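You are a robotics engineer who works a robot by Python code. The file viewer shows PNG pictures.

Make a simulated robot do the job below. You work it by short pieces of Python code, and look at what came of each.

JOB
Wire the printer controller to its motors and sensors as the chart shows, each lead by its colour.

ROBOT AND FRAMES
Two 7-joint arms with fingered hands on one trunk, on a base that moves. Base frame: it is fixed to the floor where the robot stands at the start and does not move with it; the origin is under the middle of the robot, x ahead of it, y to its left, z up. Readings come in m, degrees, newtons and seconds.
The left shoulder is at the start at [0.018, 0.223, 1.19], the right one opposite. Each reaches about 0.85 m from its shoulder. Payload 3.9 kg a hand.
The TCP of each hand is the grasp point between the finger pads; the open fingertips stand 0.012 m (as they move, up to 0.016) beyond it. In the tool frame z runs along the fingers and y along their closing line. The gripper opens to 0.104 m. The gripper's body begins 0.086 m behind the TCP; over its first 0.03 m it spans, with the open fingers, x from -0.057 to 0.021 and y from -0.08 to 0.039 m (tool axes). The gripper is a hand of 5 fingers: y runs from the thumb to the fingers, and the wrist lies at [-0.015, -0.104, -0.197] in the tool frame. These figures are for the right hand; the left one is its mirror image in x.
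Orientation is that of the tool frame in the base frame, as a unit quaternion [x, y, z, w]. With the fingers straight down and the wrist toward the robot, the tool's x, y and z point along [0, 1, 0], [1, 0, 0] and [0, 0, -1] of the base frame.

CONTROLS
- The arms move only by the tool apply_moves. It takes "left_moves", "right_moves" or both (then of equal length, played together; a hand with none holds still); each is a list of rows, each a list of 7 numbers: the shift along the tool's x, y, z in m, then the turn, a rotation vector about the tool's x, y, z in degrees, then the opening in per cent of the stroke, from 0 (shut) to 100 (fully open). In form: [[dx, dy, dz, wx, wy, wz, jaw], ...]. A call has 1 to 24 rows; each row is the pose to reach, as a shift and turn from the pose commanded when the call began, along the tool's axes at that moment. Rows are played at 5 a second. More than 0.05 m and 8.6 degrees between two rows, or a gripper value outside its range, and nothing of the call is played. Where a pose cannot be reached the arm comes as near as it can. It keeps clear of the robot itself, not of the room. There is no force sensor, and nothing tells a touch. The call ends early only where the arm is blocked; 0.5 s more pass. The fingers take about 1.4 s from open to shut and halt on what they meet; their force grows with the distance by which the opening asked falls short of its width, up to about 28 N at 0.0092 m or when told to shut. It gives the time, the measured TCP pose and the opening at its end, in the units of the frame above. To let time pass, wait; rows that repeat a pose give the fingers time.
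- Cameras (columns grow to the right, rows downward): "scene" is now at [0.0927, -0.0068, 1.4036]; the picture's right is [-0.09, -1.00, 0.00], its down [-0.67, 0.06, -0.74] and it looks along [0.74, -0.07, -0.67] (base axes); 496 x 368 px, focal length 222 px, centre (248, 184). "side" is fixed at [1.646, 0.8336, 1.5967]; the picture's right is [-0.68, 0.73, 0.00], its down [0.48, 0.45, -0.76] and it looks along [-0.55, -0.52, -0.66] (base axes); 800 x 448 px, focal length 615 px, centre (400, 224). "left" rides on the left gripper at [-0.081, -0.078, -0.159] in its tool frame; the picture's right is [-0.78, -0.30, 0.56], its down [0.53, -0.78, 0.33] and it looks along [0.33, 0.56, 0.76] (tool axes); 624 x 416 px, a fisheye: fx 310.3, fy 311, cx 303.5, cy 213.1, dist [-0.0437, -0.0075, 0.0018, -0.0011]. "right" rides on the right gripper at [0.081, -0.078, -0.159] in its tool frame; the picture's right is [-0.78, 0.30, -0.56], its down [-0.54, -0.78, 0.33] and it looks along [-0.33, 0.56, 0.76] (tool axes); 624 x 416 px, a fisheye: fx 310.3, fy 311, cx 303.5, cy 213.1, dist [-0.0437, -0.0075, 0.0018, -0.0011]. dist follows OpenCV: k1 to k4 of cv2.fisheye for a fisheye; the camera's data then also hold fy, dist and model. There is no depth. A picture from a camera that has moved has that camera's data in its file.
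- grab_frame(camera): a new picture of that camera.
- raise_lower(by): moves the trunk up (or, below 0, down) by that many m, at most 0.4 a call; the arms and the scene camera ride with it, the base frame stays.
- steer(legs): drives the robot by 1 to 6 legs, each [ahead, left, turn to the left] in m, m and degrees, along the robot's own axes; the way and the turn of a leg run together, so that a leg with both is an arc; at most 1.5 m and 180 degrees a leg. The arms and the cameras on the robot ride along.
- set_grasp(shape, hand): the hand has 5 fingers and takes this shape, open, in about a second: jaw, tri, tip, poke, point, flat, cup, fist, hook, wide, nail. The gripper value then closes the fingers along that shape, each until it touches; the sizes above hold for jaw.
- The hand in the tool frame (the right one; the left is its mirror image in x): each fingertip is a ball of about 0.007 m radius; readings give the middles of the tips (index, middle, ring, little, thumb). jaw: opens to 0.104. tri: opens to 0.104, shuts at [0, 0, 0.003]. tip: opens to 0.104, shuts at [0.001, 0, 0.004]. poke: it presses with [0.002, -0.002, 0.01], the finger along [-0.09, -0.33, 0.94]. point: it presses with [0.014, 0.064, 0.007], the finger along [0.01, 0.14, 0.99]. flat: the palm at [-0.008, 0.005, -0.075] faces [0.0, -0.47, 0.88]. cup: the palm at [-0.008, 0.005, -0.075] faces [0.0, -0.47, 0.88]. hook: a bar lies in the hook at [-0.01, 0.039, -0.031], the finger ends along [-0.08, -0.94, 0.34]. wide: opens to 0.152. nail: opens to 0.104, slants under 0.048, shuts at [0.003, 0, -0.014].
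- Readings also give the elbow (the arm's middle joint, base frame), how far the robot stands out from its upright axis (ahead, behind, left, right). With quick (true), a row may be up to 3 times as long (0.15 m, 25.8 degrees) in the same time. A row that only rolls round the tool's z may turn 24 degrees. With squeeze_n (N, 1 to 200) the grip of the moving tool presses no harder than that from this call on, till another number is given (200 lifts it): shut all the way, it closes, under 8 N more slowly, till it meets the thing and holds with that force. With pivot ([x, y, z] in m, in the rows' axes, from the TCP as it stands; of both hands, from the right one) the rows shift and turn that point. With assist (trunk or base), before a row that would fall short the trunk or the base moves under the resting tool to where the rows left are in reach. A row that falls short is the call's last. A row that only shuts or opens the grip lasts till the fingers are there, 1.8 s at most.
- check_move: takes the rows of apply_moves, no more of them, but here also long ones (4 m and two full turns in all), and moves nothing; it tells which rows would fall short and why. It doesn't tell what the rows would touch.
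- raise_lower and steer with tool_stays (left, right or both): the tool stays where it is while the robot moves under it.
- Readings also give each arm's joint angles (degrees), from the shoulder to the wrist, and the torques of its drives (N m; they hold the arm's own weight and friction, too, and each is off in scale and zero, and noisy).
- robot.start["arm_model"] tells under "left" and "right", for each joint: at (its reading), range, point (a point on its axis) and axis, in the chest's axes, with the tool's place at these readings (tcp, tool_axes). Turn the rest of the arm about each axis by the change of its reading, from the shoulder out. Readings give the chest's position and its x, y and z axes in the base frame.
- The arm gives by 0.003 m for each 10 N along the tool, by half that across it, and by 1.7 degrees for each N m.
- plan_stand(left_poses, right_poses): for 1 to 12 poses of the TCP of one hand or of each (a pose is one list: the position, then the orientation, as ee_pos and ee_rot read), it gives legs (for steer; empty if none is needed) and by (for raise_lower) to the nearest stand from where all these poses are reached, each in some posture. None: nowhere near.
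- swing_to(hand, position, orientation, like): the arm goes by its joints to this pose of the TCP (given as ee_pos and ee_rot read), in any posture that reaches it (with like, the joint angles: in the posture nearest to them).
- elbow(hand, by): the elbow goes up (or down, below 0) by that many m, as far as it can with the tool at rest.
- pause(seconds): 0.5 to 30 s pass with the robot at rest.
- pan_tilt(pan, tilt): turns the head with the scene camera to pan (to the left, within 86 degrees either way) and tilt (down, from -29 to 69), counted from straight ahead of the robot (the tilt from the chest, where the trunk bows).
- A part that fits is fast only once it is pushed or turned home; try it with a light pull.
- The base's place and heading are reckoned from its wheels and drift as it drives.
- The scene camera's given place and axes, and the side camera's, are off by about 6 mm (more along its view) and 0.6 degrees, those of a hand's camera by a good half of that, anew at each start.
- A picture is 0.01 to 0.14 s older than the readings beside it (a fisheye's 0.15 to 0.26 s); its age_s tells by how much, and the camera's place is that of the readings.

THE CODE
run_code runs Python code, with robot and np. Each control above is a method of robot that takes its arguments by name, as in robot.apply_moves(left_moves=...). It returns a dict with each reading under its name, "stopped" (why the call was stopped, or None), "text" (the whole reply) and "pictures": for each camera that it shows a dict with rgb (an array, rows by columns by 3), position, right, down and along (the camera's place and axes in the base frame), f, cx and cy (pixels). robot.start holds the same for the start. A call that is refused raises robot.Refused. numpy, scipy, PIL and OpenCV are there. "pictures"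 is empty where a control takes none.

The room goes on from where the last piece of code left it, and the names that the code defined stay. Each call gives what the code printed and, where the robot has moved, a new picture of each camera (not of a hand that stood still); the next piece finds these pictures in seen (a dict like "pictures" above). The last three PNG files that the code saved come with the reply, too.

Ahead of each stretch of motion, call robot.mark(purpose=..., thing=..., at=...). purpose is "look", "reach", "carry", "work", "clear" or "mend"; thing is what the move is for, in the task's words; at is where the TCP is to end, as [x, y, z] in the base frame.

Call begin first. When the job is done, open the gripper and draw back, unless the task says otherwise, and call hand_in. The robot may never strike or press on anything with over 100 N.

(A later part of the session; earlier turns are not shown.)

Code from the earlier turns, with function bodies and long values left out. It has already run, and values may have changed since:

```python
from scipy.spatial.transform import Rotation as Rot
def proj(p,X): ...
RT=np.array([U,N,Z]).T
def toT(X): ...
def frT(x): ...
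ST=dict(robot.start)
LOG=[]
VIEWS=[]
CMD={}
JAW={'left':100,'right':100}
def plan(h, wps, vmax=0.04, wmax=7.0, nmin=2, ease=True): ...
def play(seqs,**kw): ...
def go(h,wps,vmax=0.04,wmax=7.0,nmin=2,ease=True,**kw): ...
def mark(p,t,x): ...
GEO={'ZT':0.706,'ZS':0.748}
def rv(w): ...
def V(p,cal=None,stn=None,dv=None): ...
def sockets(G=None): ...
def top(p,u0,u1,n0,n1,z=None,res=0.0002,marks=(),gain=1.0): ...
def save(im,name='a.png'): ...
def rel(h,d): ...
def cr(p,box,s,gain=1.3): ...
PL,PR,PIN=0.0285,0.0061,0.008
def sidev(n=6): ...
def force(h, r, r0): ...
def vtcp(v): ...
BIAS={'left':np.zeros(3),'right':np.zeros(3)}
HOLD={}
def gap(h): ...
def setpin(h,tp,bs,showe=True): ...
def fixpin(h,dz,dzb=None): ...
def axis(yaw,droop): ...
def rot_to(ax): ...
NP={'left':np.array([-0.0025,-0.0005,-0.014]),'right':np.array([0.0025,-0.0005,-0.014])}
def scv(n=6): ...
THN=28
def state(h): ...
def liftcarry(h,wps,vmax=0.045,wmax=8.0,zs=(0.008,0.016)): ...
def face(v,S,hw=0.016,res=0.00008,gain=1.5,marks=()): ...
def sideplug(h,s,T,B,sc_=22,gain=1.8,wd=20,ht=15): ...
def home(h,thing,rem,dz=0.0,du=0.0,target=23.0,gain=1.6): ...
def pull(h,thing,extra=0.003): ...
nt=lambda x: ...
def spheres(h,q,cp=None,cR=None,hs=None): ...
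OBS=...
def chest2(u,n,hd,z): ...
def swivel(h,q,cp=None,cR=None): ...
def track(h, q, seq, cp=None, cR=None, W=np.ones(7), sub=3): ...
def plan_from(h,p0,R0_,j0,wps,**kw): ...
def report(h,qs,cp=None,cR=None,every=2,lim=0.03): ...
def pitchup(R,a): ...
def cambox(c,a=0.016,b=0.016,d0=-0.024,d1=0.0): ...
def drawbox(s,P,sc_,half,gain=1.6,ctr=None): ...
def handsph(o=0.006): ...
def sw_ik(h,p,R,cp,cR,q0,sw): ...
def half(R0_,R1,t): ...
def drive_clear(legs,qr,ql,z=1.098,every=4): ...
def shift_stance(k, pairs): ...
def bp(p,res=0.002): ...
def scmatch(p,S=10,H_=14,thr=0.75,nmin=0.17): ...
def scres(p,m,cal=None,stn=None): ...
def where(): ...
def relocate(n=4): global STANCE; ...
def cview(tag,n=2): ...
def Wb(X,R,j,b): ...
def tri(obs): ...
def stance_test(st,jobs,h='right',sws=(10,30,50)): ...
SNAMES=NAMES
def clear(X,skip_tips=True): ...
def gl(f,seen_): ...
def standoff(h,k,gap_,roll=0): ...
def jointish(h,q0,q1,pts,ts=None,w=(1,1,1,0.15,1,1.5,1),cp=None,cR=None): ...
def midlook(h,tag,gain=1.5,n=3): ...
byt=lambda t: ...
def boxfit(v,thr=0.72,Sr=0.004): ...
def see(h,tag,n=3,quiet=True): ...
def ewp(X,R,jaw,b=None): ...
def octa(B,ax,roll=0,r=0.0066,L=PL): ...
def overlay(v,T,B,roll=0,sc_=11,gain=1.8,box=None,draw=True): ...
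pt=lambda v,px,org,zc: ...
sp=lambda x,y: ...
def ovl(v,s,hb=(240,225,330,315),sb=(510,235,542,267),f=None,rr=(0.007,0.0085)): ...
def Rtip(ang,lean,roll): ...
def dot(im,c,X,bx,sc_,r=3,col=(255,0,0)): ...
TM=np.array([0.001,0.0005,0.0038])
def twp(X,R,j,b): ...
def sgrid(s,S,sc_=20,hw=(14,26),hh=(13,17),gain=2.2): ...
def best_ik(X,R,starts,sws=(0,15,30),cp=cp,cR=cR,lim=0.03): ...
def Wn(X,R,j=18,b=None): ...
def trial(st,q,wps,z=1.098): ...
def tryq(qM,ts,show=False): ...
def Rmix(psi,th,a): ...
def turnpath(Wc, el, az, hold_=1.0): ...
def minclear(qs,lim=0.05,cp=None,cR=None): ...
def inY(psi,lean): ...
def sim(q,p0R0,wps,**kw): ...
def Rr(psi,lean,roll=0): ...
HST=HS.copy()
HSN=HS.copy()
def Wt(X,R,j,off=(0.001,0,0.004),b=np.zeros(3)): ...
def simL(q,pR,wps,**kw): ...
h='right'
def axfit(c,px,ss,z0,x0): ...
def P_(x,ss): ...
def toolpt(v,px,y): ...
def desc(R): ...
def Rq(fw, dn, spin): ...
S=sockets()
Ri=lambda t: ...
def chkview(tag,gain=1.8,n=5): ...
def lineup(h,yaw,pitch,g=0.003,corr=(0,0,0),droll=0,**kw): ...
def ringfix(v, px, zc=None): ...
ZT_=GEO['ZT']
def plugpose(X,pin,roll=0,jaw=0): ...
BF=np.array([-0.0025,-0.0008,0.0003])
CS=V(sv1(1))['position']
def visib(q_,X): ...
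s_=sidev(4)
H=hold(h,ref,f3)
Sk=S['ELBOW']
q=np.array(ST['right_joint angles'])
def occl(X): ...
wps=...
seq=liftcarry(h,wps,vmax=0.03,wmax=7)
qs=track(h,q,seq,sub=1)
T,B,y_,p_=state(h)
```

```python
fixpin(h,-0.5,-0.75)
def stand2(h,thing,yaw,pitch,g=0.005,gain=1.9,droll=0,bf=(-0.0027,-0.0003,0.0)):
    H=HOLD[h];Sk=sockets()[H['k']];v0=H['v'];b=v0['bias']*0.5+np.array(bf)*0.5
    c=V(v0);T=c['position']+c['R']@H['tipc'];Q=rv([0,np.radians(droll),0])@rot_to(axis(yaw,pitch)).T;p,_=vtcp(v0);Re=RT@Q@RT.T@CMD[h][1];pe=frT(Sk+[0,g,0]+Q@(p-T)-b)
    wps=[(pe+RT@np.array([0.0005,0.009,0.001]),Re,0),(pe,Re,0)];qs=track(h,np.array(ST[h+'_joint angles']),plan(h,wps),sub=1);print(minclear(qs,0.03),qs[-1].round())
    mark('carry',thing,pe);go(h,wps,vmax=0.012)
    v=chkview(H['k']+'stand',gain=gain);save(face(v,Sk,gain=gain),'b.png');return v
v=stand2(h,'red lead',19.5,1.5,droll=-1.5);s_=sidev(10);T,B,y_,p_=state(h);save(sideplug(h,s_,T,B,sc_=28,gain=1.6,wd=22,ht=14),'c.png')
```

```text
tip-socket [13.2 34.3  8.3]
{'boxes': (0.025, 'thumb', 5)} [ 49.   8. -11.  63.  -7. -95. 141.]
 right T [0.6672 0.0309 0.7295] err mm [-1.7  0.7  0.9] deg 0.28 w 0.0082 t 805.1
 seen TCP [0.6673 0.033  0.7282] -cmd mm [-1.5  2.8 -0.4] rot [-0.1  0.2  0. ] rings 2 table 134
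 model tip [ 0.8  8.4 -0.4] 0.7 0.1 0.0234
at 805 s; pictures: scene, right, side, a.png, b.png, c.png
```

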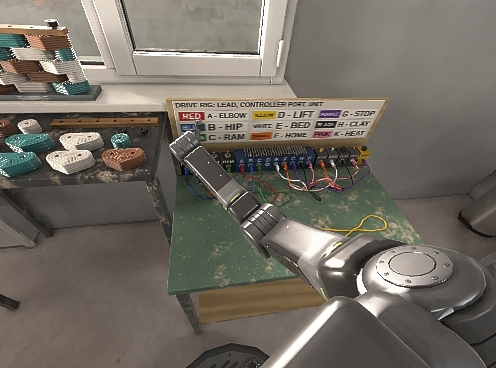

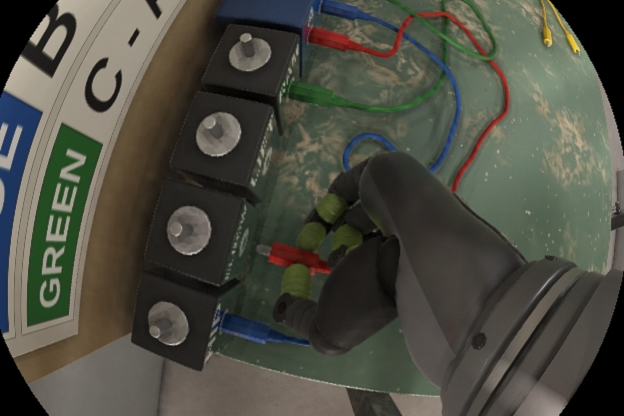

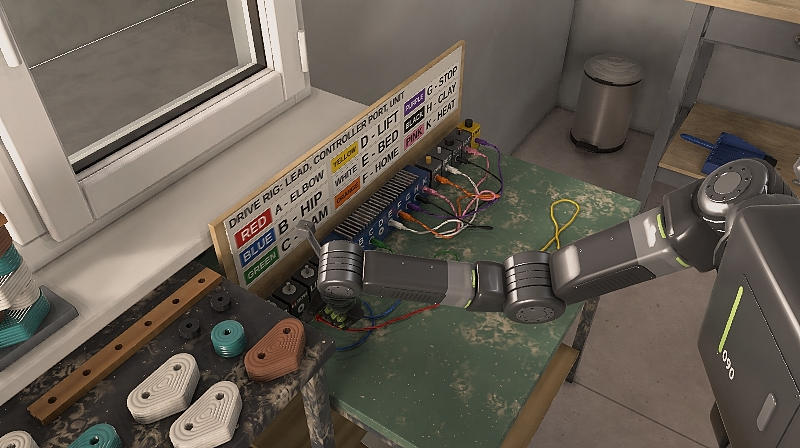

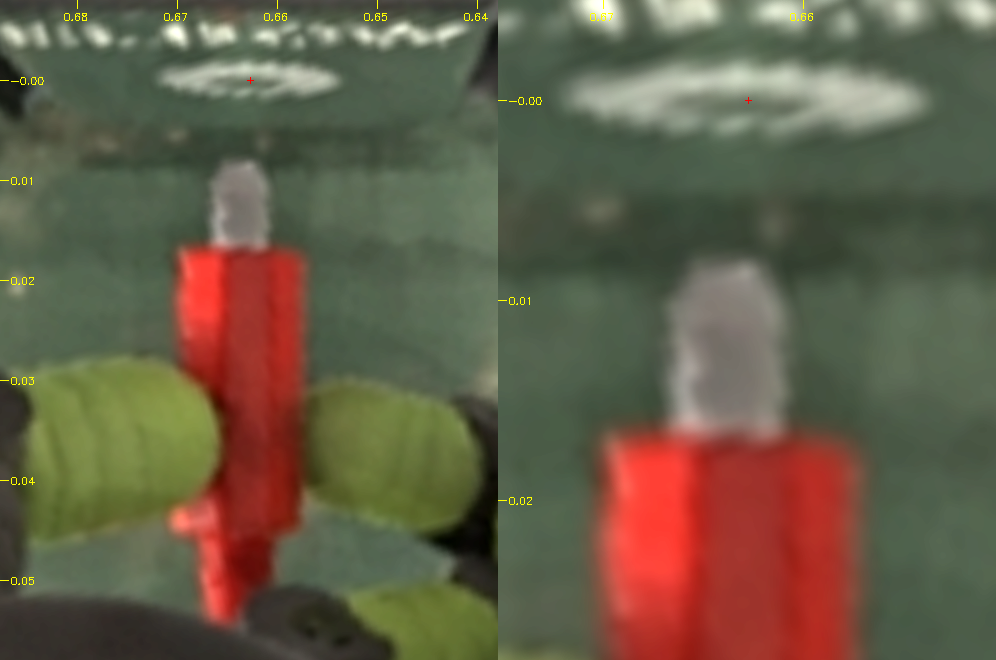

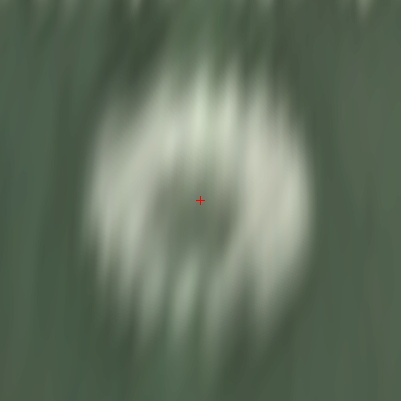

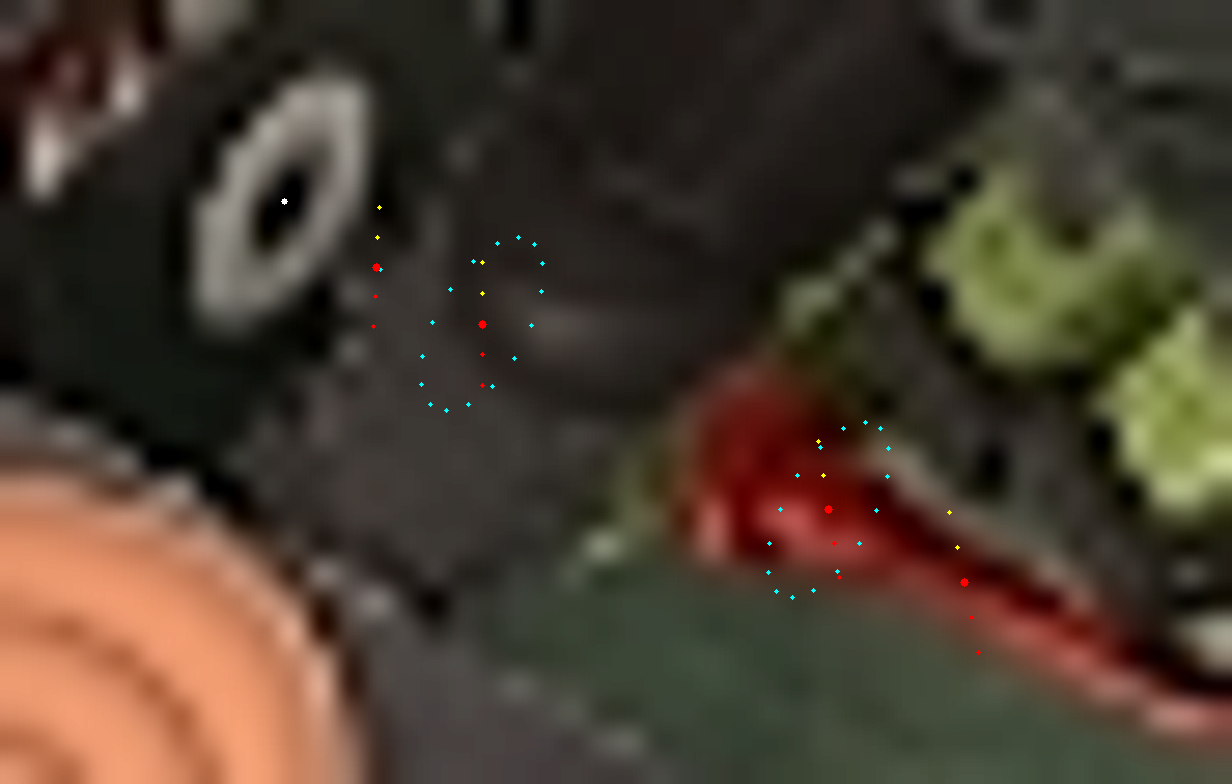

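```python
R=CMD[h][1];H['r0']=dict(ST);mark('work','red lead',rel(h,[-0.0009,-0.0105,-0.0007]))
play({h:[(rel(h,[-0.0009,-0.002,-0.0007]),R,0),(rel(h,[-0.0009,-0.0055,-0.0007]),R,0),(rel(h,[-0.0009,-0.0085,-0.0007]),R,0),(rel(h,[-0.0009,-0.0108,-0.0007]),R,0)]});H['F']=force(h,ST,H['r0']);print(H['F'],ST['right_fingertips'][0::4])
v=chkview('in',gain=1.9);s_=sidev(10);T,B,y_,p_=state(h);save(sideplug(h,s_,T,B,sc_=28,gain=1.6,wd=22,ht=14),'c.png')
```

```text
right T [0.666  0.0206 0.7281] err mm [-2.   1.2  0.2] deg 0.24 w 0.0082 t 806.3
[ 0.2 -4.1 -0.7] [[0.0045, 0.0098, -0.0134], [0.0024, -0.0126, -0.0162]]
 seen TCP [0.6661 0.0215 0.7269] -cmd mm [-1.9  2.1 -1. ] rot [ 0.   0.1 -0. ] rings 0 table 176
 model tip [-0.5 -3.1 -1.7] 0.6 -0.1 0.0227
at 806 s; pictures: scene, right, side, a.png, c.png
```

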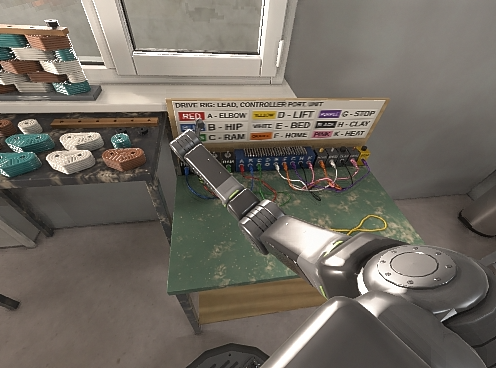

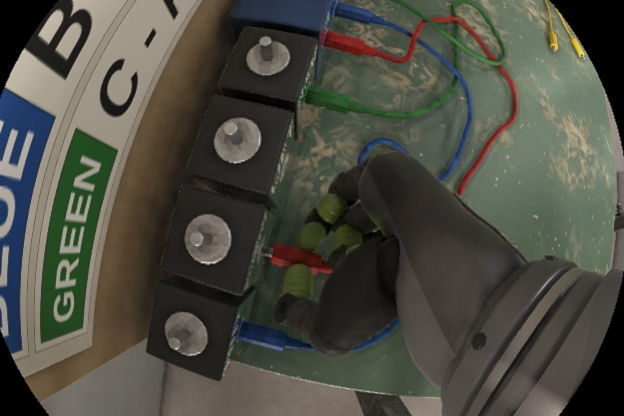

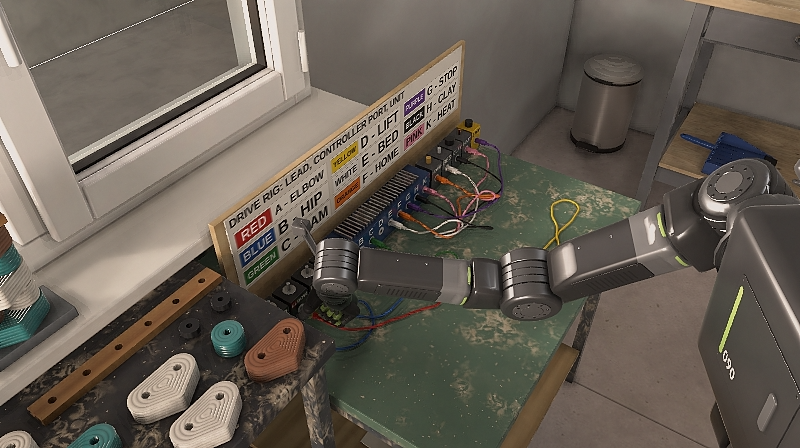

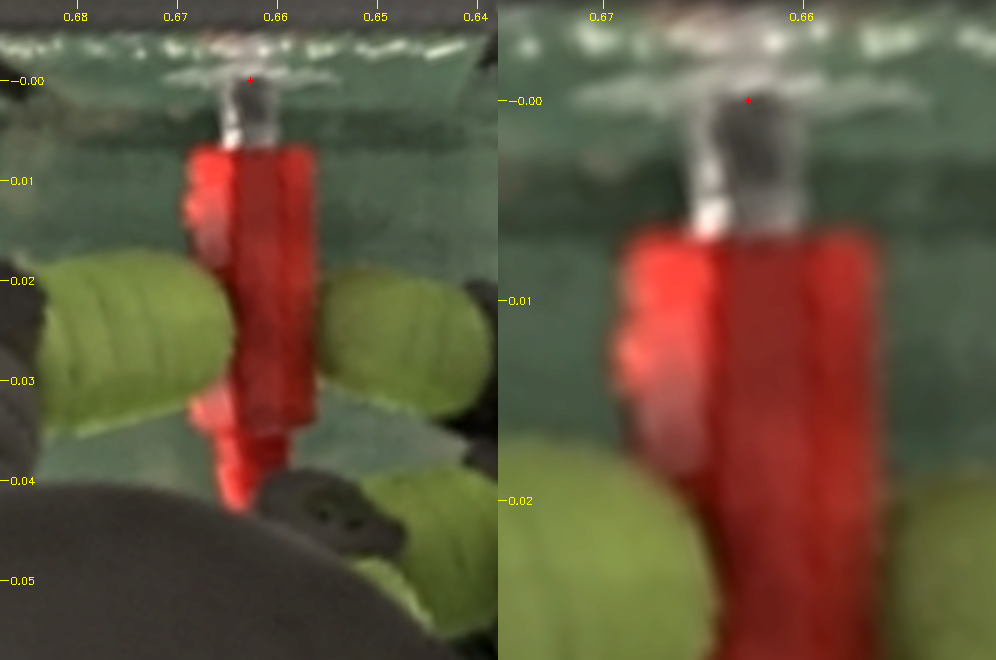

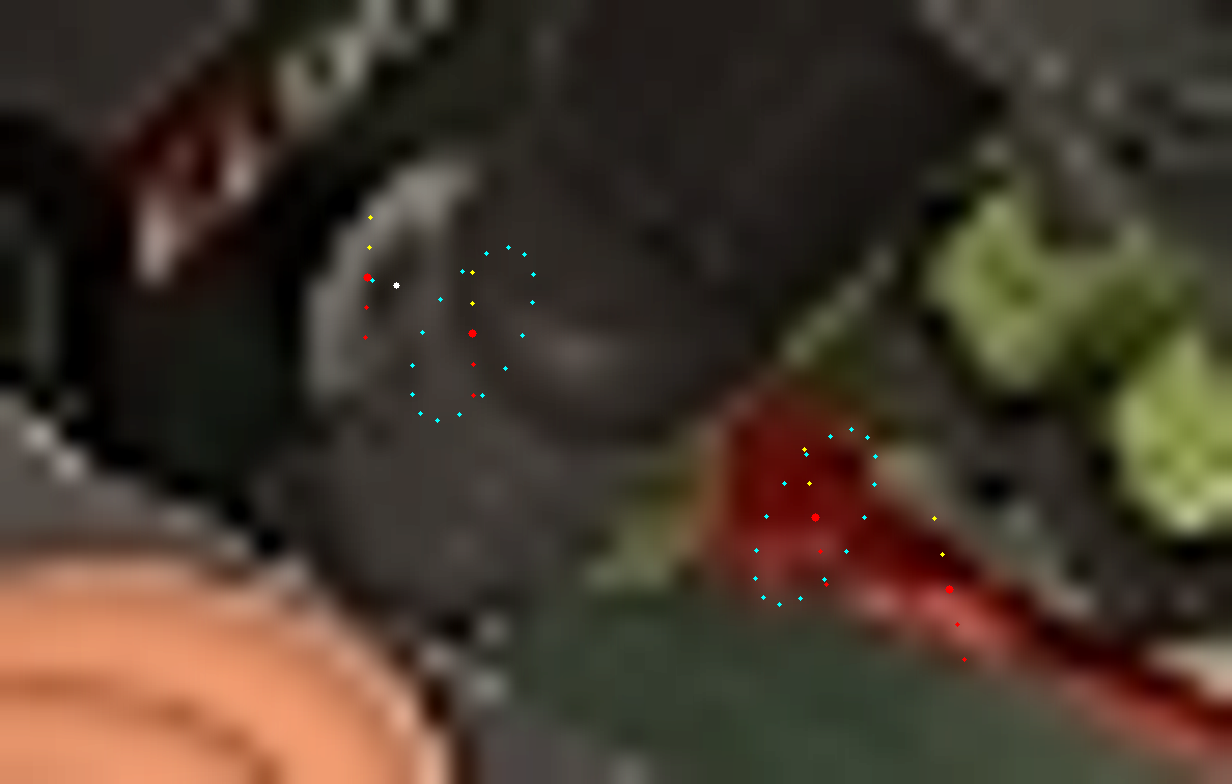

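```python
im=home(h,'red lead',0.0068,dz=0.001,du=0.0,gain=1.9);print(ST['right_fingertips'][0::4]);save(im,'a.png');save(cr(H['v'],(200,150,420,350),4.5,1.9),'b.png')
```

```text
right T [0.6663 0.0116 0.7286] err mm [-1.7  5.6 -0.3] deg 0.47 w 0.0078 t 807.5
 force [  0.7 -16.   -1. ] gap 0.0214
 right T [0.6663 0.0099 0.7276] err mm [-1.6  9.  -1.3] deg 0.47 w 0.0079 t 808.2
 force [  0.7 -23.6  -1.8] gap 0.0212
 seen TCP [0.6671 0.011  0.7275] -cmd mm [-0.9 10.1 -1.4] rot [ 0.2  0.2 -0.1] rings 0 table 158
[[0.0045, 0.0098, -0.0134], [0.0001, -0.0108, -0.016]]
at 808 s; pictures: scene, right, side, a.png, b.png
```

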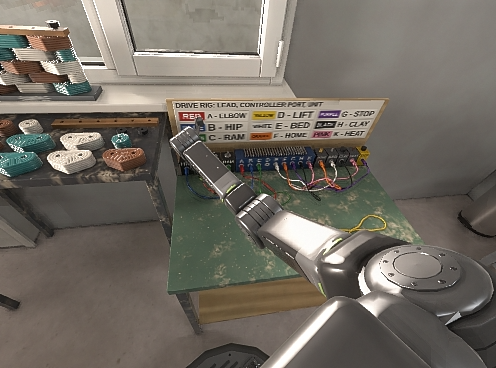

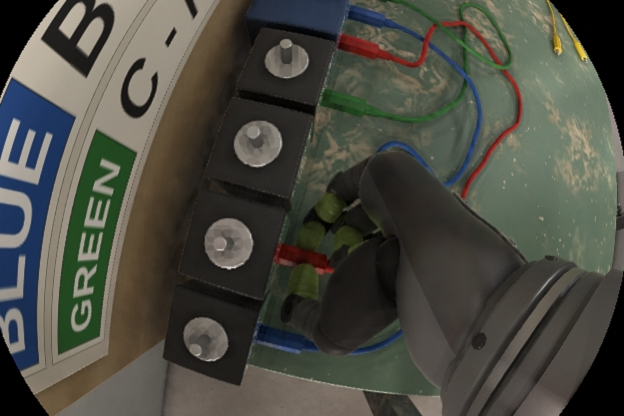

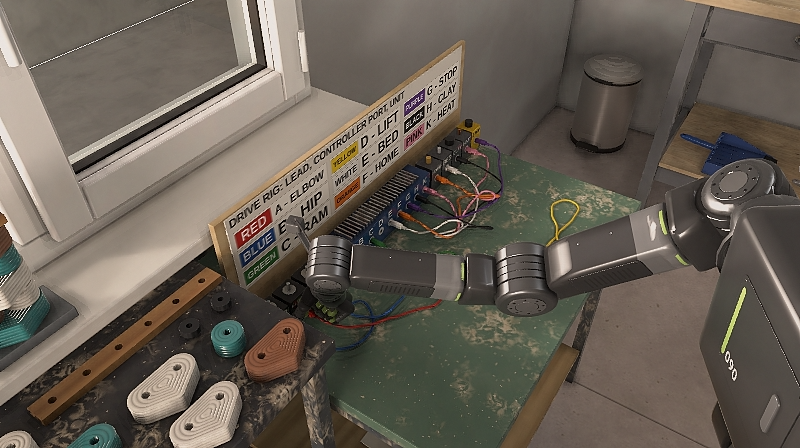

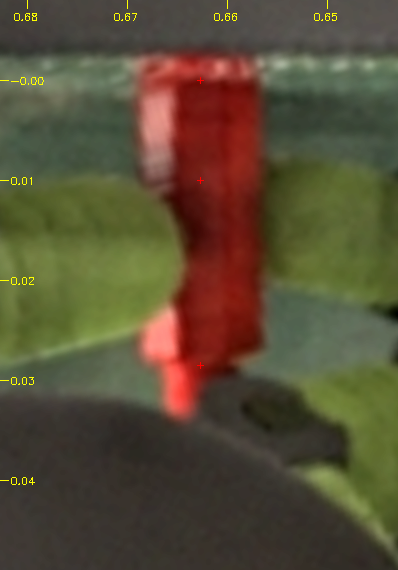

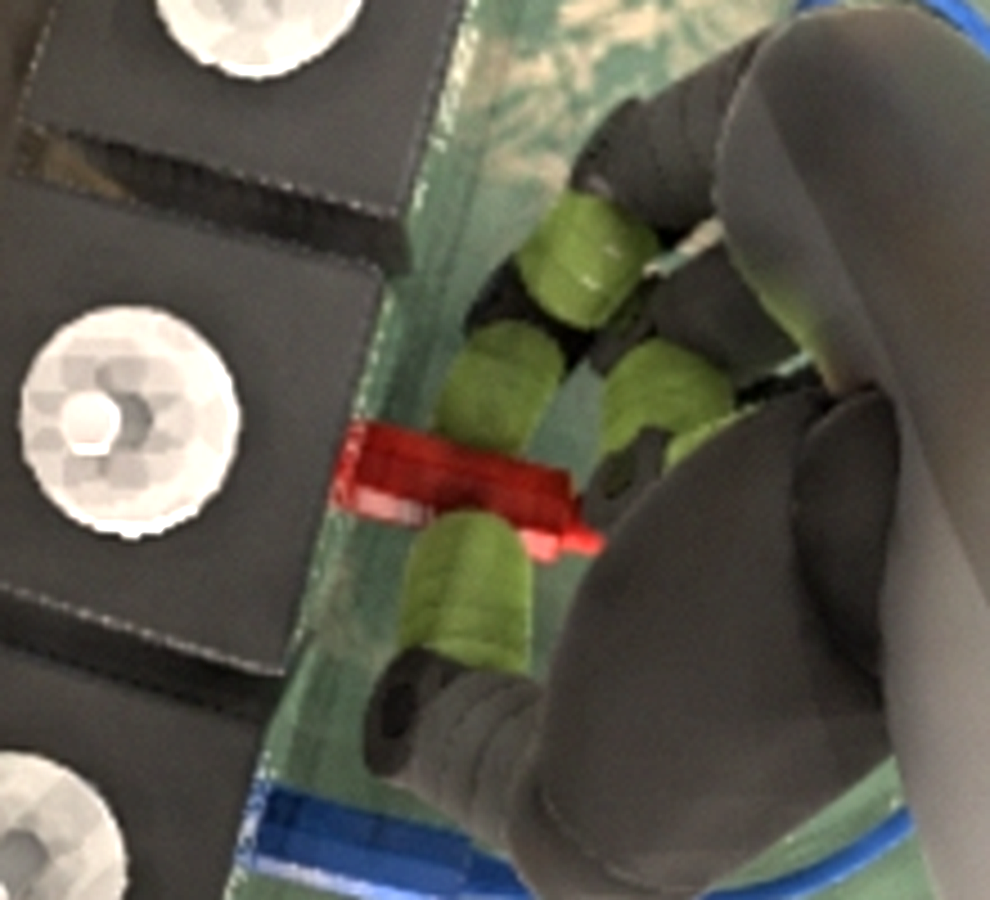

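```python
im=pull(h,'red lead',extra=0.004);save(im,'a.png')
sc=scv(3);s_=sidev(4);save(top(s_,0.05,0.6,0.0,0.43,res=0.0006,gain=1.2),'b.png')
print([ (x_['id'],x_['tag'],x_['st']['right_fingertips'][0::4]) for x_ in VIEWS[200:215]])
```

```text
right T [0.6653 0.013  0.7293] err mm [-2.7 -2.7  0.1] deg 0.24 w 0.0061 t 809.3
 pull force [-1.9  5.2  1.8] gap 0.0217
 seen TCP [0.6668 0.0135 0.7282] -cmd mm [-1.1 -2.2 -1. ] rot [-0.1  0.1 -0. ] rings 0 table 196
[(200, 'laid2', [[-0.0004, 0.019, 0.0032], [-0.0006, -0.0191, 0.0039]]), (201, 'tipdown', [[0.0015, 0.0159, 0.0042], [0.0013, -0.0148, 0.002]]), (202, 'ref', [[0.0011, 0.0126, 0.0051], [0.0007, -0.0122, 0.0026]]), (203, 'tipdown', [[-0.0002, 0.0176, 0.0027], [0.0004, -0.0201, 0.0027]]), (204, 'ref', [[0.0005, 0.013, 0.0048], [0.0004, -0.0094, 0.0032]]), (205, 'mid', [[0.0009, 0.013, 0.005], [0.0004, -0.0094, 0.0032]]), (206, 'Gstand', [[-0.0002, 0.0128, 0.0051], [0.0007, -0.0105, 0.0033]]), (207, 'Gstand', [[-0.0002, 0.0128, 0.0051], [0.0007, -0.0105, 0.0033]]), (208, 'in', [[0.0014, 0.0115, 0.0032], [-0.0002, -0.0099, 0.0032]]), (209, 'push', [[0.002, 0.007, 0.0026], [-0.001, -0.0041, 0.0013]]), (210, 'popped', [[0.002, 0.007, 0.0026], [-0.001, -0.0041, 0.0013]]), (211, 'regrip', [[-0.0003, 0.0165, 0.0039], [0.0003, -0.0169, 0.0033]]), (212, 'regrip2', [[0.0014, 0.01, 0.0037], [0.0002, -0.0123, 0.0028]]), (213, 'push', [[0.0011, 0.011, 0.0041], [-0.0033, -0.0101, 0.0016]]), (214, 'pull', [[0.0011, 0.011, 0.0041], [-0.0011, -0.0117, 0.0017]])]
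at 809 s; pictures: scene, right, side, a.png, b.png
```

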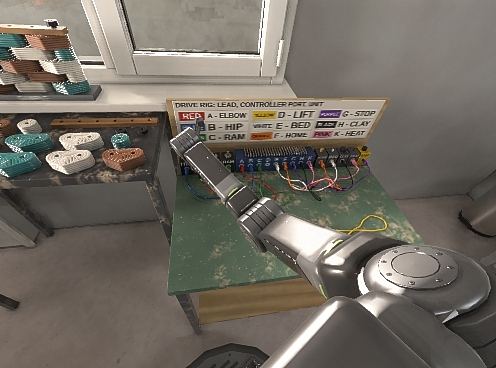

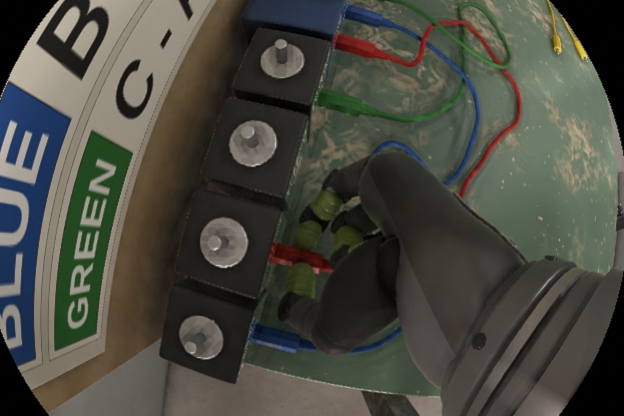

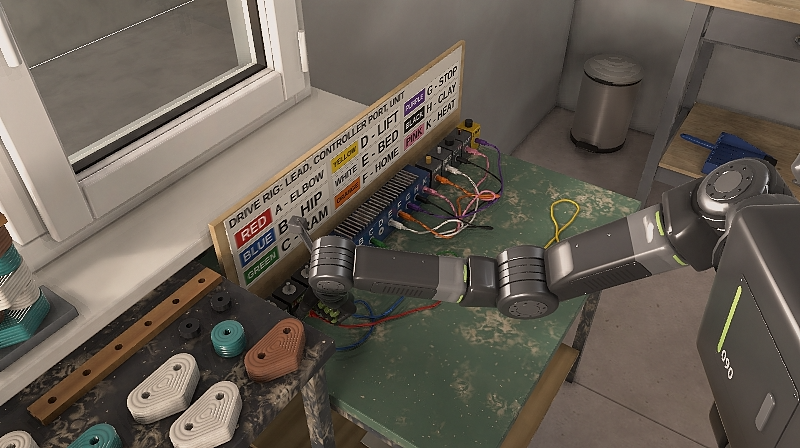

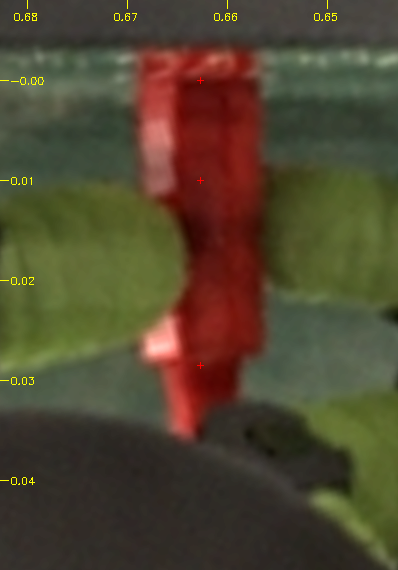

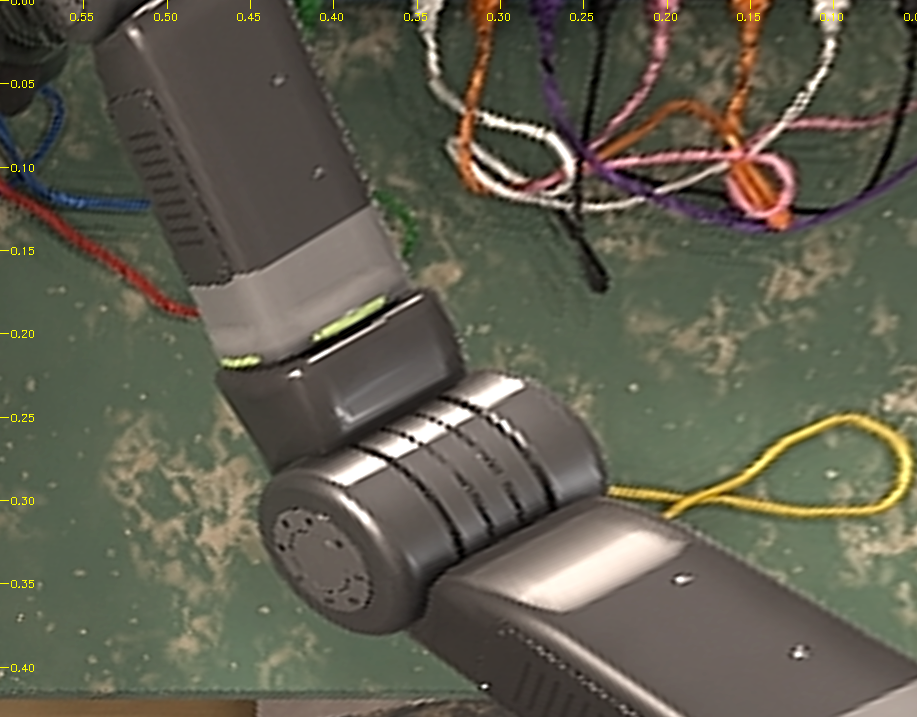

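```python
print(TM,NP,BF,PL,PR,PIN)
print(toT(CMD[h][0]),JAW, ST['right_joint angles'])
```

```text
[0.001  0.0005 0.0038] {'left': array([-0.0025, -0.0005, -0.014 ]), 'right': array([ 0.0025, -0.0005, -0.014 ])} [-0.0025 -0.0008  0.0003] 0.0285 0.0061 0.0085
[0.668  0.0157 0.7292] {'left': 22.0, 'right': 0} [52.4, 9.5, -13.9, 58.2, -4.2, -93.1, 141.4]
at 809 s; pictures: none, as the robot has not moved
```

```python
s=sidev(6);sc=scv(4)
im1=top(s,-0.04,0.76,-0.02,0.42,z=ZT_+0.005,res=0.0007,gain=1.3)
im2=top(sc,-0.04,0.76,-0.02,0.42,z=ZT_+0.005,res=0.0007,gain=1.3)
save(im1,'a.png');save(im2,'b.png')
```

```text
at 809 s; pictures: a.png, b.png
```

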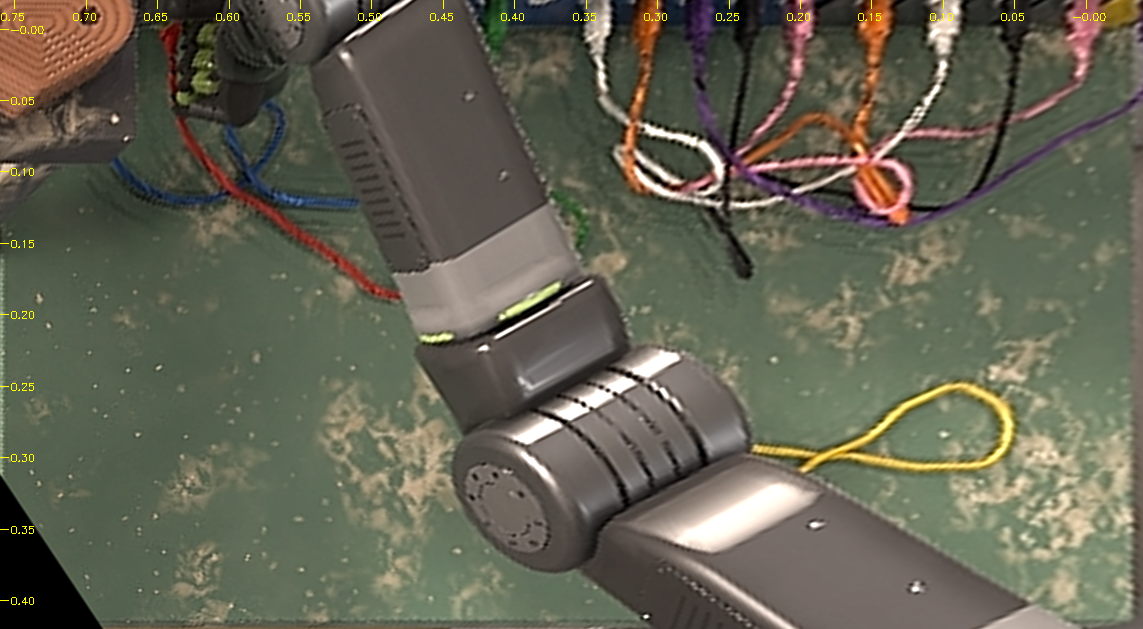

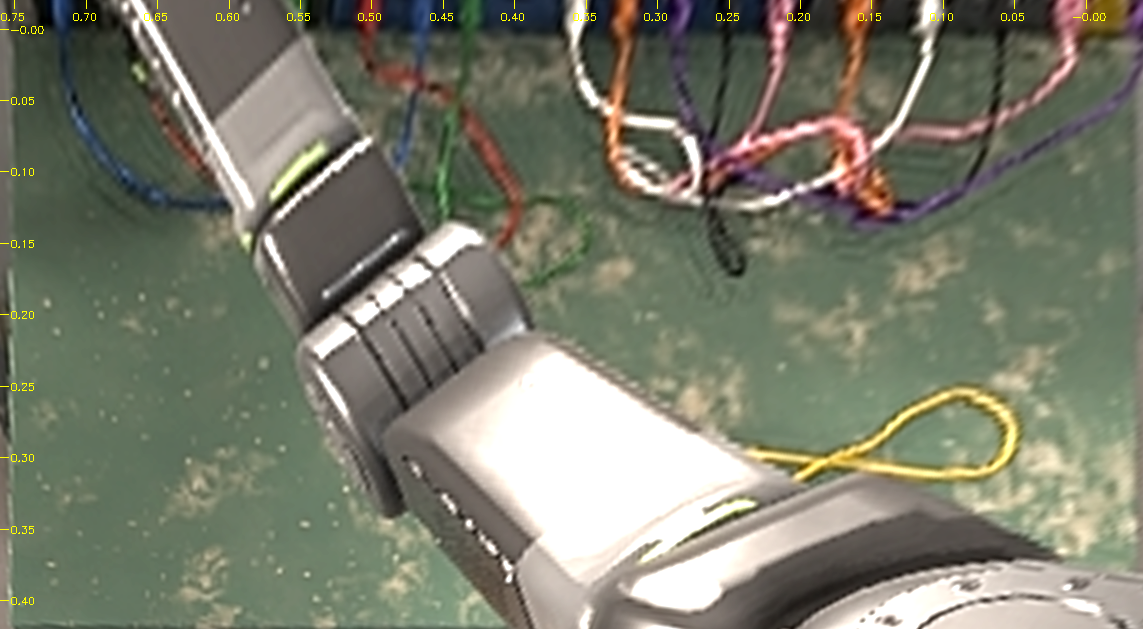

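```python
print(HSN.round(4));print(HST.round(4));print(SNAMES)
print(THN,BIAS,ST['right_fingertips'],gap(h))
```

```text
[[ 0.003   0.017  -0.014   0.0075]
 [ 0.004   0.033  -0.026   0.009 ]
 [ 0.004   0.045  -0.05    0.01  ]
 [ 0.004   0.035  -0.07    0.012 ]
 [ 0.004   0.025  -0.09    0.014 ]
 [-0.014   0.012  -0.04    0.009 ]
 [-0.014   0.035  -0.052   0.01  ]
 [-0.014   0.025  -0.085   0.012 ]
 [-0.031   0.012  -0.043   0.009 ]
 [-0.031   0.035  -0.055   0.01  ]
 [-0.031   0.025  -0.088   0.012 ]
 [-0.046   0.012  -0.048   0.009 ]
 [-0.046   0.035  -0.06    0.01  ]
 [-0.046   0.025  -0.093   0.012 ]
 [ 0.002  -0.018  -0.015   0.008 ]
 [ 0.002  -0.041  -0.018   0.009 ]
 [ 0.003  -0.047  -0.045   0.011 ]
 [ 0.0015 -0.0475 -0.075   0.0155]
 [ 0.     -0.048  -0.105   0.02  ]
 [-0.017  -0.012  -0.103   0.04  ]
 [-0.0163 -0.0363 -0.126   0.0387]
 [-0.0157 -0.0607 -0.149   0.0373]
 [-0.015  -0.085  -0.172   0.036 ]
 [ 0.085  -0.085  -0.168   0.018 ]
 [ 0.0575 -0.0875 -0.174   0.013 ]
 [ 0.03   -0.09   -0.18    0.008 ]]
[[ 0.001   0.023   0.005   0.008 ]
 [ 0.003   0.036  -0.016   0.009 ]
 [ 0.004   0.047  -0.042   0.01  ]
 [ 0.004   0.036  -0.068   0.012 ]
 [ 0.004   0.025  -0.09    0.014 ]
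 [-0.014   0.012  -0.04    0.009 ]
 [-0.014   0.035  -0.052   0.01  ]
 [-0.014   0.025  -0.085   0.012 ]
 [-0.031   0.012  -0.043   0.009 ]
 [-0.031   0.035  -0.055   0.01  ]
 [-0.031   0.025  -0.088   0.012 ]
 [-0.046   0.012  -0.048   0.009 ]
 [-0.046   0.035  -0.06    0.01  ]
 [-0.046   0.025  -0.093   0.012 ]
 [ 0.     -0.023   0.005   0.009 ]
 [ 0.008  -0.032  -0.014   0.009 ]
 [ 0.006  -0.044  -0.04    0.011 ]
 [ 0.0015 -0.0475 -0.075   0.0155]
 [ 0.     -0.048  -0.105   0.02  ]
 [-0.017  -0.012  -0.103   0.04  ]
 [-0.0163 -0.0363 -0.126   0.0387]
 [-0.0157 -0.0607 -0.149   0.0373]
 [-0.015  -0.085  -0.172   0.036 ]
 [ 0.085  -0.085  -0.168   0.018 ]
 [ 0.0575 -0.0875 -0.174   0.013 ]
 [ 0.03   -0.09   -0.18    0.008 ]]
['ua0', 'ua1', 'ua2', 'ua3', 'ua4', 'ua5', 'fa0', 'fa1', 'fa2', 'fa3', 'fa4', 'wrist', 'idx', 'idx', 'idx', 'idx', 'idx', 'fing', 'fing', 'fing', 'fing', 'fing', 'fing', 'fing', 'fing', 'fing', 'thumb', 'thumb', 'thumb', 'thumb', 'thumb', 'palm', 'palm', 'palm', 'palm', 'cam', 'cam', 'cam']
28 {'left': array([-0.0015,  0.0004, -0.0003]), 'right': array([ 0.0007,  0.0013, -0.0003])} [[0.0045, 0.0101, -0.0122], [-0.009, -0.0019, -0.0575], [-0.0248, -0.0043, -0.0663], [-0.0366, -0.0048, -0.0708], [0.0016, -0.0111, -0.0156]] 0.0217
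at 809 s; pictures: none, as the robot has not moved
```

```python
print(type(VIEWS),len(VIEWS),type(LOG),len(LOG))
vs=VIEWS if isinstance(VIEWS,list) else list(VIEWS.values())
for v in vs:
    try:
        ft=np.array(v['st']['right_fingertips'])
        if v['cam']=='right' and ft[0,2]>-0.004 and ft[1,2]<-0.03:
            p_,R_=vtcp(v);T_=np.array([p_+R_@t for t in ft])
            print(v['id'],v.get('tag'),round(v['st']['time_s'],1),'p',p_.round(4),'tipsz',((T_[[0,4],2]-GEO['ZT'])*1000).round(1),'gap',round(np.linalg.norm(ft[0]-ft[4]),4),ft[0],ft[4],v['st']['right_gripper_width'])
    except Exception as e: pass
print(LOG[-1] if not isinstance(LOG[-1],dict) else list(LOG[-1].keys()))
```

```text
<class 'list'> 307 <class 'list'> 381
193 tiphover 478.2 p [-0.0006  0.0421  0.7661] tipsz [63.7 65. ] gap 0.0486 [0.0008 0.0239 0.0049] [ 0.0002 -0.0247  0.0029] 0.0363
194 tipdown 479.4 p [-0.0001  0.0295  0.7413] tipsz [39.1 39.8] gap 0.0409 [0.0002 0.0194 0.0041] [ 0.     -0.0215  0.0032] 0.0247
195 tipref 481.3 p [-0.0009  0.0274  0.7398] tipsz [37.6 39. ] gap 0.0207 [0.0007 0.0096 0.0046] [ 0.0001 -0.011   0.0026] 0.0072
196 Gstand 485.3 p [0.3077 0.046  0.7382] tipsz [37.6 39.1] gap 0.0203 [0.0025 0.0102 0.0043] [ 0.0014 -0.0099  0.0015] 0.0078
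197 Gstand2 485.3 p [0.3078 0.046  0.7381] tipsz [37.5 39.1] gap 0.0203 [0.0025 0.0102 0.0043] [ 0.0014 -0.0099  0.0015] 0.0078
198 cradle 485.3 p [0.3078 0.046  0.7381] tipsz [37.5 39.1] gap 0.0203 [0.0025 0.0102 0.0043] [ 0.0014 -0.0099  0.0015] 0.0078
199 laid 490.6 p [0.2562 0.2729 0.7281] tipsz [27.4 26.2] gap 0.0096 [0.0022 0.0031 0.0031] [-0.0005 -0.0061  0.0031] 0.0002
200 laid2 492.5 p [0.2559 0.2725 0.7147] tipsz [12.8 12.1] gap 0.0381 [-0.0004  0.019   0.0032] [-0.0006 -0.0191  0.0039] 0.0234
201 tipdown 494.7 p [0.2673 0.267  0.7116] tipsz [ 9.7 11.5] gap 0.0308 [0.0015 0.0159 0.0042] [ 0.0013 -0.0148  0.002 ] 0.0182
202 ref 495.7 p [0.2668 0.2644 0.7129] tipsz [ 9.4 12.6] gap 0.0249 [0.0011 0.0126 0.0051] [ 0.0007 -0.0122  0.0026] 0.0049
203 tipdown 496.9 p [0.2655 0.2642 0.7125] tipsz [ 9.3 13.7] gap 0.0377 [-0.0002  0.0176  0.0027] [ 0.0004 -0.0201  0.0027] 0.0229
204 ref 498.5 p [0.2637 0.2668 0.7128] tipsz [ 9.1 12. ] gap 0.0225 [0.0005 0.013  0.0048] [ 0.0004 -0.0094  0.0032] 0.0053
205 mid 500.7 p [0.2757 0.2352 0.7904] tipsz [86.8 89.3] gap 0.0225 [0.0009 0.013  0.005 ] [ 0.0004 -0.0094  0.0032] 0.0071
206 Gstand 504.1 p [0.3087 0.0441 0.7469] tipsz [43.4 45.4] gap 0.0234 [-0.0002  0.0128  0.0051] [ 0.0007 -0.0105  0.0033] 0.0051
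207 Gstand 504.1 p [0.3087 0.0441 0.7469] tipsz [43.4 45.4] gap 0.0234 [-0.0002  0.0128  0.0051] [ 0.0007 -0.0105  0.0033] 0.0051
208 in 505.5 p [0.308  0.0317 0.7467] tipsz [45.6 45. ] gap 0.0215 [0.0014 0.0115 0.0032] [-0.0002 -0.0099  0.0032] 0.0051
209 push 507.1 p [0.3081 0.0155 0.7498] tipsz [49.6 49.4] gap 0.0116 [0.002  0.007  0.0026] [-0.001  -0.0041  0.0013] 0.004
210 popped 507.1 p [0.3081 0.0155 0.7499] tipsz [49.6 49.4] gap 0.0116 [0.002  0.007  0.0026] [-0.001  -0.0041  0.0013] 0.004
211 regrip 508.4 p [0.308  0.0276 0.7407] tipsz [38.5 39.3] gap 0.0334 [-0.0003  0.0165  0.0039] [ 0.0003 -0.0169  0.0033] 0.0185
212 regrip2 509.8 p [0.3066 0.0261 0.7409] tipsz [39.9 40. ] gap 0.0224 [0.0014 0.01   0.0037] [ 0.0002 -0.0123  0.0028] 0.0088
213 push 512.0 p [0.3068 0.0147 0.7414] tipsz [39.9 39.4] gap 0.0217 [0.0011 0.011  0.0041] [-0.0033 -0.0101  0.0016] 0.0076
214 pull 512.9 p [0.3067 0.0166 0.7418] tipsz [40.3 41. ] gap 0.0229 [0.0011 0.011  0.0041] [-0.0011 -0.0117  0.0017] 0.0071
241 loop2 611.9 p [-0.0744 -0.2164  0.7314] tipsz [31.8 26.6] gap 0.0454 [0.0002 0.0212 0.0038] [ 0.0003 -0.0242  0.0034] 0.0297
242 loop3 613.7 p [-0.0602 -0.2278  0.6821] tipsz [-17.4 -22.5] gap 0.0447 [-0.0002  0.0217  0.0036] [-0.0009 -0.023   0.0029] 0.0297
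243 loop4 614.4 p [-0.0623 -0.2243  0.6831] tipsz [-17.4 -20.5] gap 0.0294 [0.001  0.0135 0.0041] [ 0.0004 -0.0159  0.0033] 0.0138
244 loop5 614.4 p [-0.0623 -0.2244  0.6831] tipsz [-17.4 -20.5] gap 0.0294 [0.001  0.0135 0.0041] [ 0.0004 -0.0159  0.0033] 0.0138
245 hang 620.7 p [ 0.0509 -0.1892  1.0798] tipsz [382.2 376.1] gap 0.0104 [0.0034 0.0021 0.004 ] [-0.0023 -0.0066  0.0038] 0.0003
246 ylaid 636.0 p [0.0715 0.2904 0.7207] tipsz [19.9 17.7] gap 0.0104 [0.0034 0.0021 0.004 ] [-0.0023 -0.0066  0.0038] 0.0003
247 yl 636.0 p [0.0715 0.2904 0.7207] tipsz [19.9 17.7] gap 0.0104 [0.0034 0.0021 0.004 ] [-0.0023 -0.0066  0.0038] 0.0003
248 yl2 638.0 p [0.0708 0.291  0.7211] tipsz [17.3 19.9] gap 0.0518 [0.0003 0.0246 0.0047] [-0.0003 -0.0272  0.0037] 0.0372
249 yl3 639.6 p [0.0707 0.2889 0.735 ] tipsz [31.8 36.6] gap 0.111 [-0.001   0.0559  0.0023] [ 0.0008 -0.0551  0.0021] 0.0948
255 redfree 659.7 p [-0.0711 -0.1908  0.7308] tipsz [25.3 33.9] gap 0.0874 [0.0002 0.0442 0.0028] [-0.0003 -0.0432  0.002 ] 0.0684
267 rfree 731.8 p [0.5679 0.2865 0.7884] tipsz [86.5 87.1] gap 0.1144 [-0.0007  0.054   0.0032] [ 0.0009 -0.0604  0.0026] 0.0998
('move', {'stopped': None, 'text': "time_s: 809.3\nleft_ee_pos: [1.5976, 0.7449, 0.8335]\nleft_ee_rot: [0.565, 0.805, -0.106, 0.145]\nleft_gripper_width: 0.0223\nleft_shape: nail\nleft_fingertips: [[-0.0017, 0.018, -0.0136], [0.0093, -0.0042, -0.0471], [0.0243, -0.0068, -0.055], [0.0375, -0.0085, -0.0625], [-0.0017, -0.0192, -0.0156]]\nleft_joint angles: [8.9, 6.9, 6.1, 143.6, -24.2, -114.2, 61.8]\nleft_joint torques: [5.67, 2.06, 1.01, 5.11, -0.29, 0.69, -0.11]\nleft_elbow: [1.3752, 0.9483, 0.7755]\nright_ee_pos: [1.2293, 0.1411, 0.7293]\nright_ee_rot: [-0.632, 0.706, -0.32, 0.021]\nright_gripper_width: 0.0061\nright_shape: nail\nright_fingertips: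 [[0.0045, 0.0101, -0.0122], [-0.009, -0.0019, -0.0575], [-0.0248, -0.0043, -0.0663], [-0.0366, -0.0048, -0.0708], [0.0016, -0.0111, -0.0156]]\nright_joint angles: [52.4, 9.5, -13.9, 58.2, -4.2, -93.1, 141.4]\nright_joint torques: [16.12, 1.83, 1.67, 5.32, -0.12, -0.89, -0.18]\nright_elbow: [1.0461, 0.4751, 0.8877]\nright joints allow a turn about the tool's z of: [60.0, -360.0]\ntrunk travel left (down, up): [-0.218, 0.173]\nrobot x, y, heading: [1.1176, 0.8625, -56.0]\nstands out: [0.683, 0.407, 0.4, 0.358]\nchest position: [1.1156, 0.8598, 1.1009]\nchest axes: [[0.5534, -0.8255, -0.1108], [0.8306, 0.5568, 0.0003], [0.0615, -0.0922, 0.9938]]\nhead pan, tilt: [-38.0, 42.0]", 'time_s': 809.3, 'left_ee_pos': [1.5976, 0.7449, 0.8335], 'left_ee_rot': [0.565, 0.805, -0.106, 0.145], 'left_gripper_width': 0.0223, 'left_shape': 'nail', 'left_fingertips': [[-0.0017, 0.018, -0.0136], [0.0093, -0.0042, -0.0471], [0.0243, -0.0068, -0.055], [0.0375, -0.0085, -0.0625], [-0.0017, -0.0192, -0.0156]], 'left_joint angles': [8.9, 6.9, 6.1, 143.6, -24.2, -114.2, 61.8], 'left_joint torques': [5.67, 2.06, 1.01, 5.11, -0.29, 0.69, -0.11], 'left_elbow': [1.3752, 0.9483, 0.7755], 'right_ee_pos': [1.2293, 0.1411, 0.7293], 'right_ee_rot': [-0.632, 0.706, -0.32, 0.021], 'right_gripper_width': 0.0061, 'right_shape': 'nail', 'right_fingertips': [[0.0045, 0.0101, -0.0122], [-0.009, -0.0019, -0.0575], [-0.0248, -0.0043, -0.0663], [-0.0366, -0.0048, -0.0708], [0.0016, -0.0111, -0.0156]], 'right_joint angles': [52.4, 9.5, -13.9, 58.2, -4.2, -93.1, 141.4], 'right_joint torques': [16.12, 1.83, 1.67, 5.32, -0.12, -0.89, -0.18], 'right_elbow': [1.0461, 0.4751, 0.8877], "right joints allow a turn about the tool's z of": [60.0, -360.0], 'trunk travel left (down, up)': [-0.218, 0.173], 'robot x, y, heading': [1.1176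, 0.8625, -56.0], 'stands out': [0.683, 0.407, 0.4, 0.358], 'chest position': [1.1156, 0.8598, 1.1009], 'chest axes': [[0.5534, -0.8255, -0.1108], [0.8306, 0.5568, 0.0003], [0.0615, -0.0922, 0.9938]], 'head pan, tilt': [-38.0, 42.0], 'pictures': {}})
at 809 s; pictures: none, as the robot has not moved
```

```python
L=[x[1] for x in LOG if isinstance(x[1],dict) and 476<x[1].get('time_s',0)<515]
r0=None
for r in L:
    if r0 is None or abs(r['time_s']-492.5)<0.05 or abs(r['time_s']-504.1)<0.05: r0=r
    ft=np.array(r['right_fingertips']);R=Rot.from_quat(r['right_ee_rot']).as_matrix();p=np.array(r['right_ee_pos'])
    print(r['time_s'],p.round(4),'tipz',((p[2]+(R@ft[0])[2])*1000).round(1),((p[2]+(R@ft[4])[2])*1000).round(1),'gap',round(np.linalg.norm(ft[0]-ft[4]),4),'w',r['right_gripper_width'],'Fz',force('right',r,r0)[2],'|F|',np.linalg.norm(force('right',r,r0)).round(1))
ims=[]
for i in (202,204,206,208,212,213):
    v=[x for x in VIEWS if x['id']==i][0];c=V(v);p,R=vtcp(v);q=proj(c,p+R@TM).round().astype(int)
    ims.append(cr(v,(q[0]-55,q[1]-55,q[0]+55,q[1]+55),3.6,1.7))
save(np.vstack([np.hstack(ims[:3]),np.hstack(ims[3:])]),'a.png')
```

```text
476.8 [0.5677 0.1332 0.784 ] tipz 779.5 785.0 gap 0.1145 w 0.0918 Fz 0.0 |F| 0.0
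478.2 [0.5706 0.121  0.7674] tipz 763.8 765.1 gap 0.0486 w 0.0363 Fz 0.6 |F| 1.4
479.4 [0.5715 0.1082 0.7412] tipz 737.9 738.6 gap 0.0409 w 0.0247 Fz 1.5 |F| 2.5
481.3 [0.5709 0.106  0.7383] tipz 734.9 736.2 gap 0.0207 w 0.0072 Fz 2.3 |F| 3.0
485.3 [0.8757 0.1647 0.7373] tipz 735.5 737.1 gap 0.0203 w 0.0078 Fz 10.1 |F| 17.2
490.6 [0.7952 0.3831 0.7282] tipz 726.4 725.2 gap 0.0096 w 0.0002 Fz 0.5 |F| 4.8
492.5 [0.7937 0.3836 0.7159] tipz 712.8 712.2 gap 0.0381 w 0.0234 Fz 0.0 |F| 0.0
494.7 [0.8047 0.3787 0.7107] tipz 707.7 709.4 gap 0.0308 w 0.0182 Fz -2.3 |F| 3.4
495.7 [0.807  0.3788 0.7146] tipz 710.0 713.1 gap 0.0249 w 0.0049 Fz -4.7 |F| 7.1
496.9 [0.8046 0.3776 0.7135] tipz 709.0 713.5 gap 0.0377 w 0.0229 Fz 0.5 |F| 5.8
498.5 [0.8026 0.3782 0.713 ] tipz 708.0 711.0 gap 0.0225 w 0.0053 Fz -0.4 |F| 4.2
500.7 [0.8185 0.3491 0.791 ] tipz 786.2 788.7 gap 0.0225 w 0.0071 Fz -1.2 |F| 3.9
504.1 [0.876  0.1638 0.7467] tipz 742.0 744.0 gap 0.0234 w 0.0051 Fz 0.0 |F| 0.0
505.5 [0.8776 0.151  0.7463] tipz 744.1 743.4 gap 0.0215 w 0.0051 Fz 0.2 |F| 3.5
507.1 [0.88   0.1339 0.7502] tipz 748.8 748.6 gap 0.0116 w 0.004 Fz -4.8 |F| 7.6
508.4 [0.8781 0.1455 0.7415] tipz 738.2 738.9 gap 0.0334 w 0.0185 Fz -0.6 |F| 0.9
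509.8 [0.8769 0.1456 0.7427] tipz 740.5 740.5 gap 0.0224 w 0.0088 Fz 0.6 |F| 1.3
511.1 [0.8771 0.1356 0.7425] tipz 740.2 739.7 gap 0.0216 w 0.0073 Fz -0.6 |F| 15.0
512.0 [0.8791 0.1322 0.7424] tipz 739.7 739.2 gap 0.0217 w 0.0076 Fz -3.2 |F| 26.0
512.9 [0.8776 0.1355 0.7417] tipz 739.0 739.7 gap 0.0229 w 0.0071 Fz 1.1 |F| 5.4
514.7 [0.8783 0.1966 0.8154] tipz 811.5 812.9 gap 0.0562 w 0.0399 Fz -3.3 |F| 4.9
at 809 s; pictures: a.png
```

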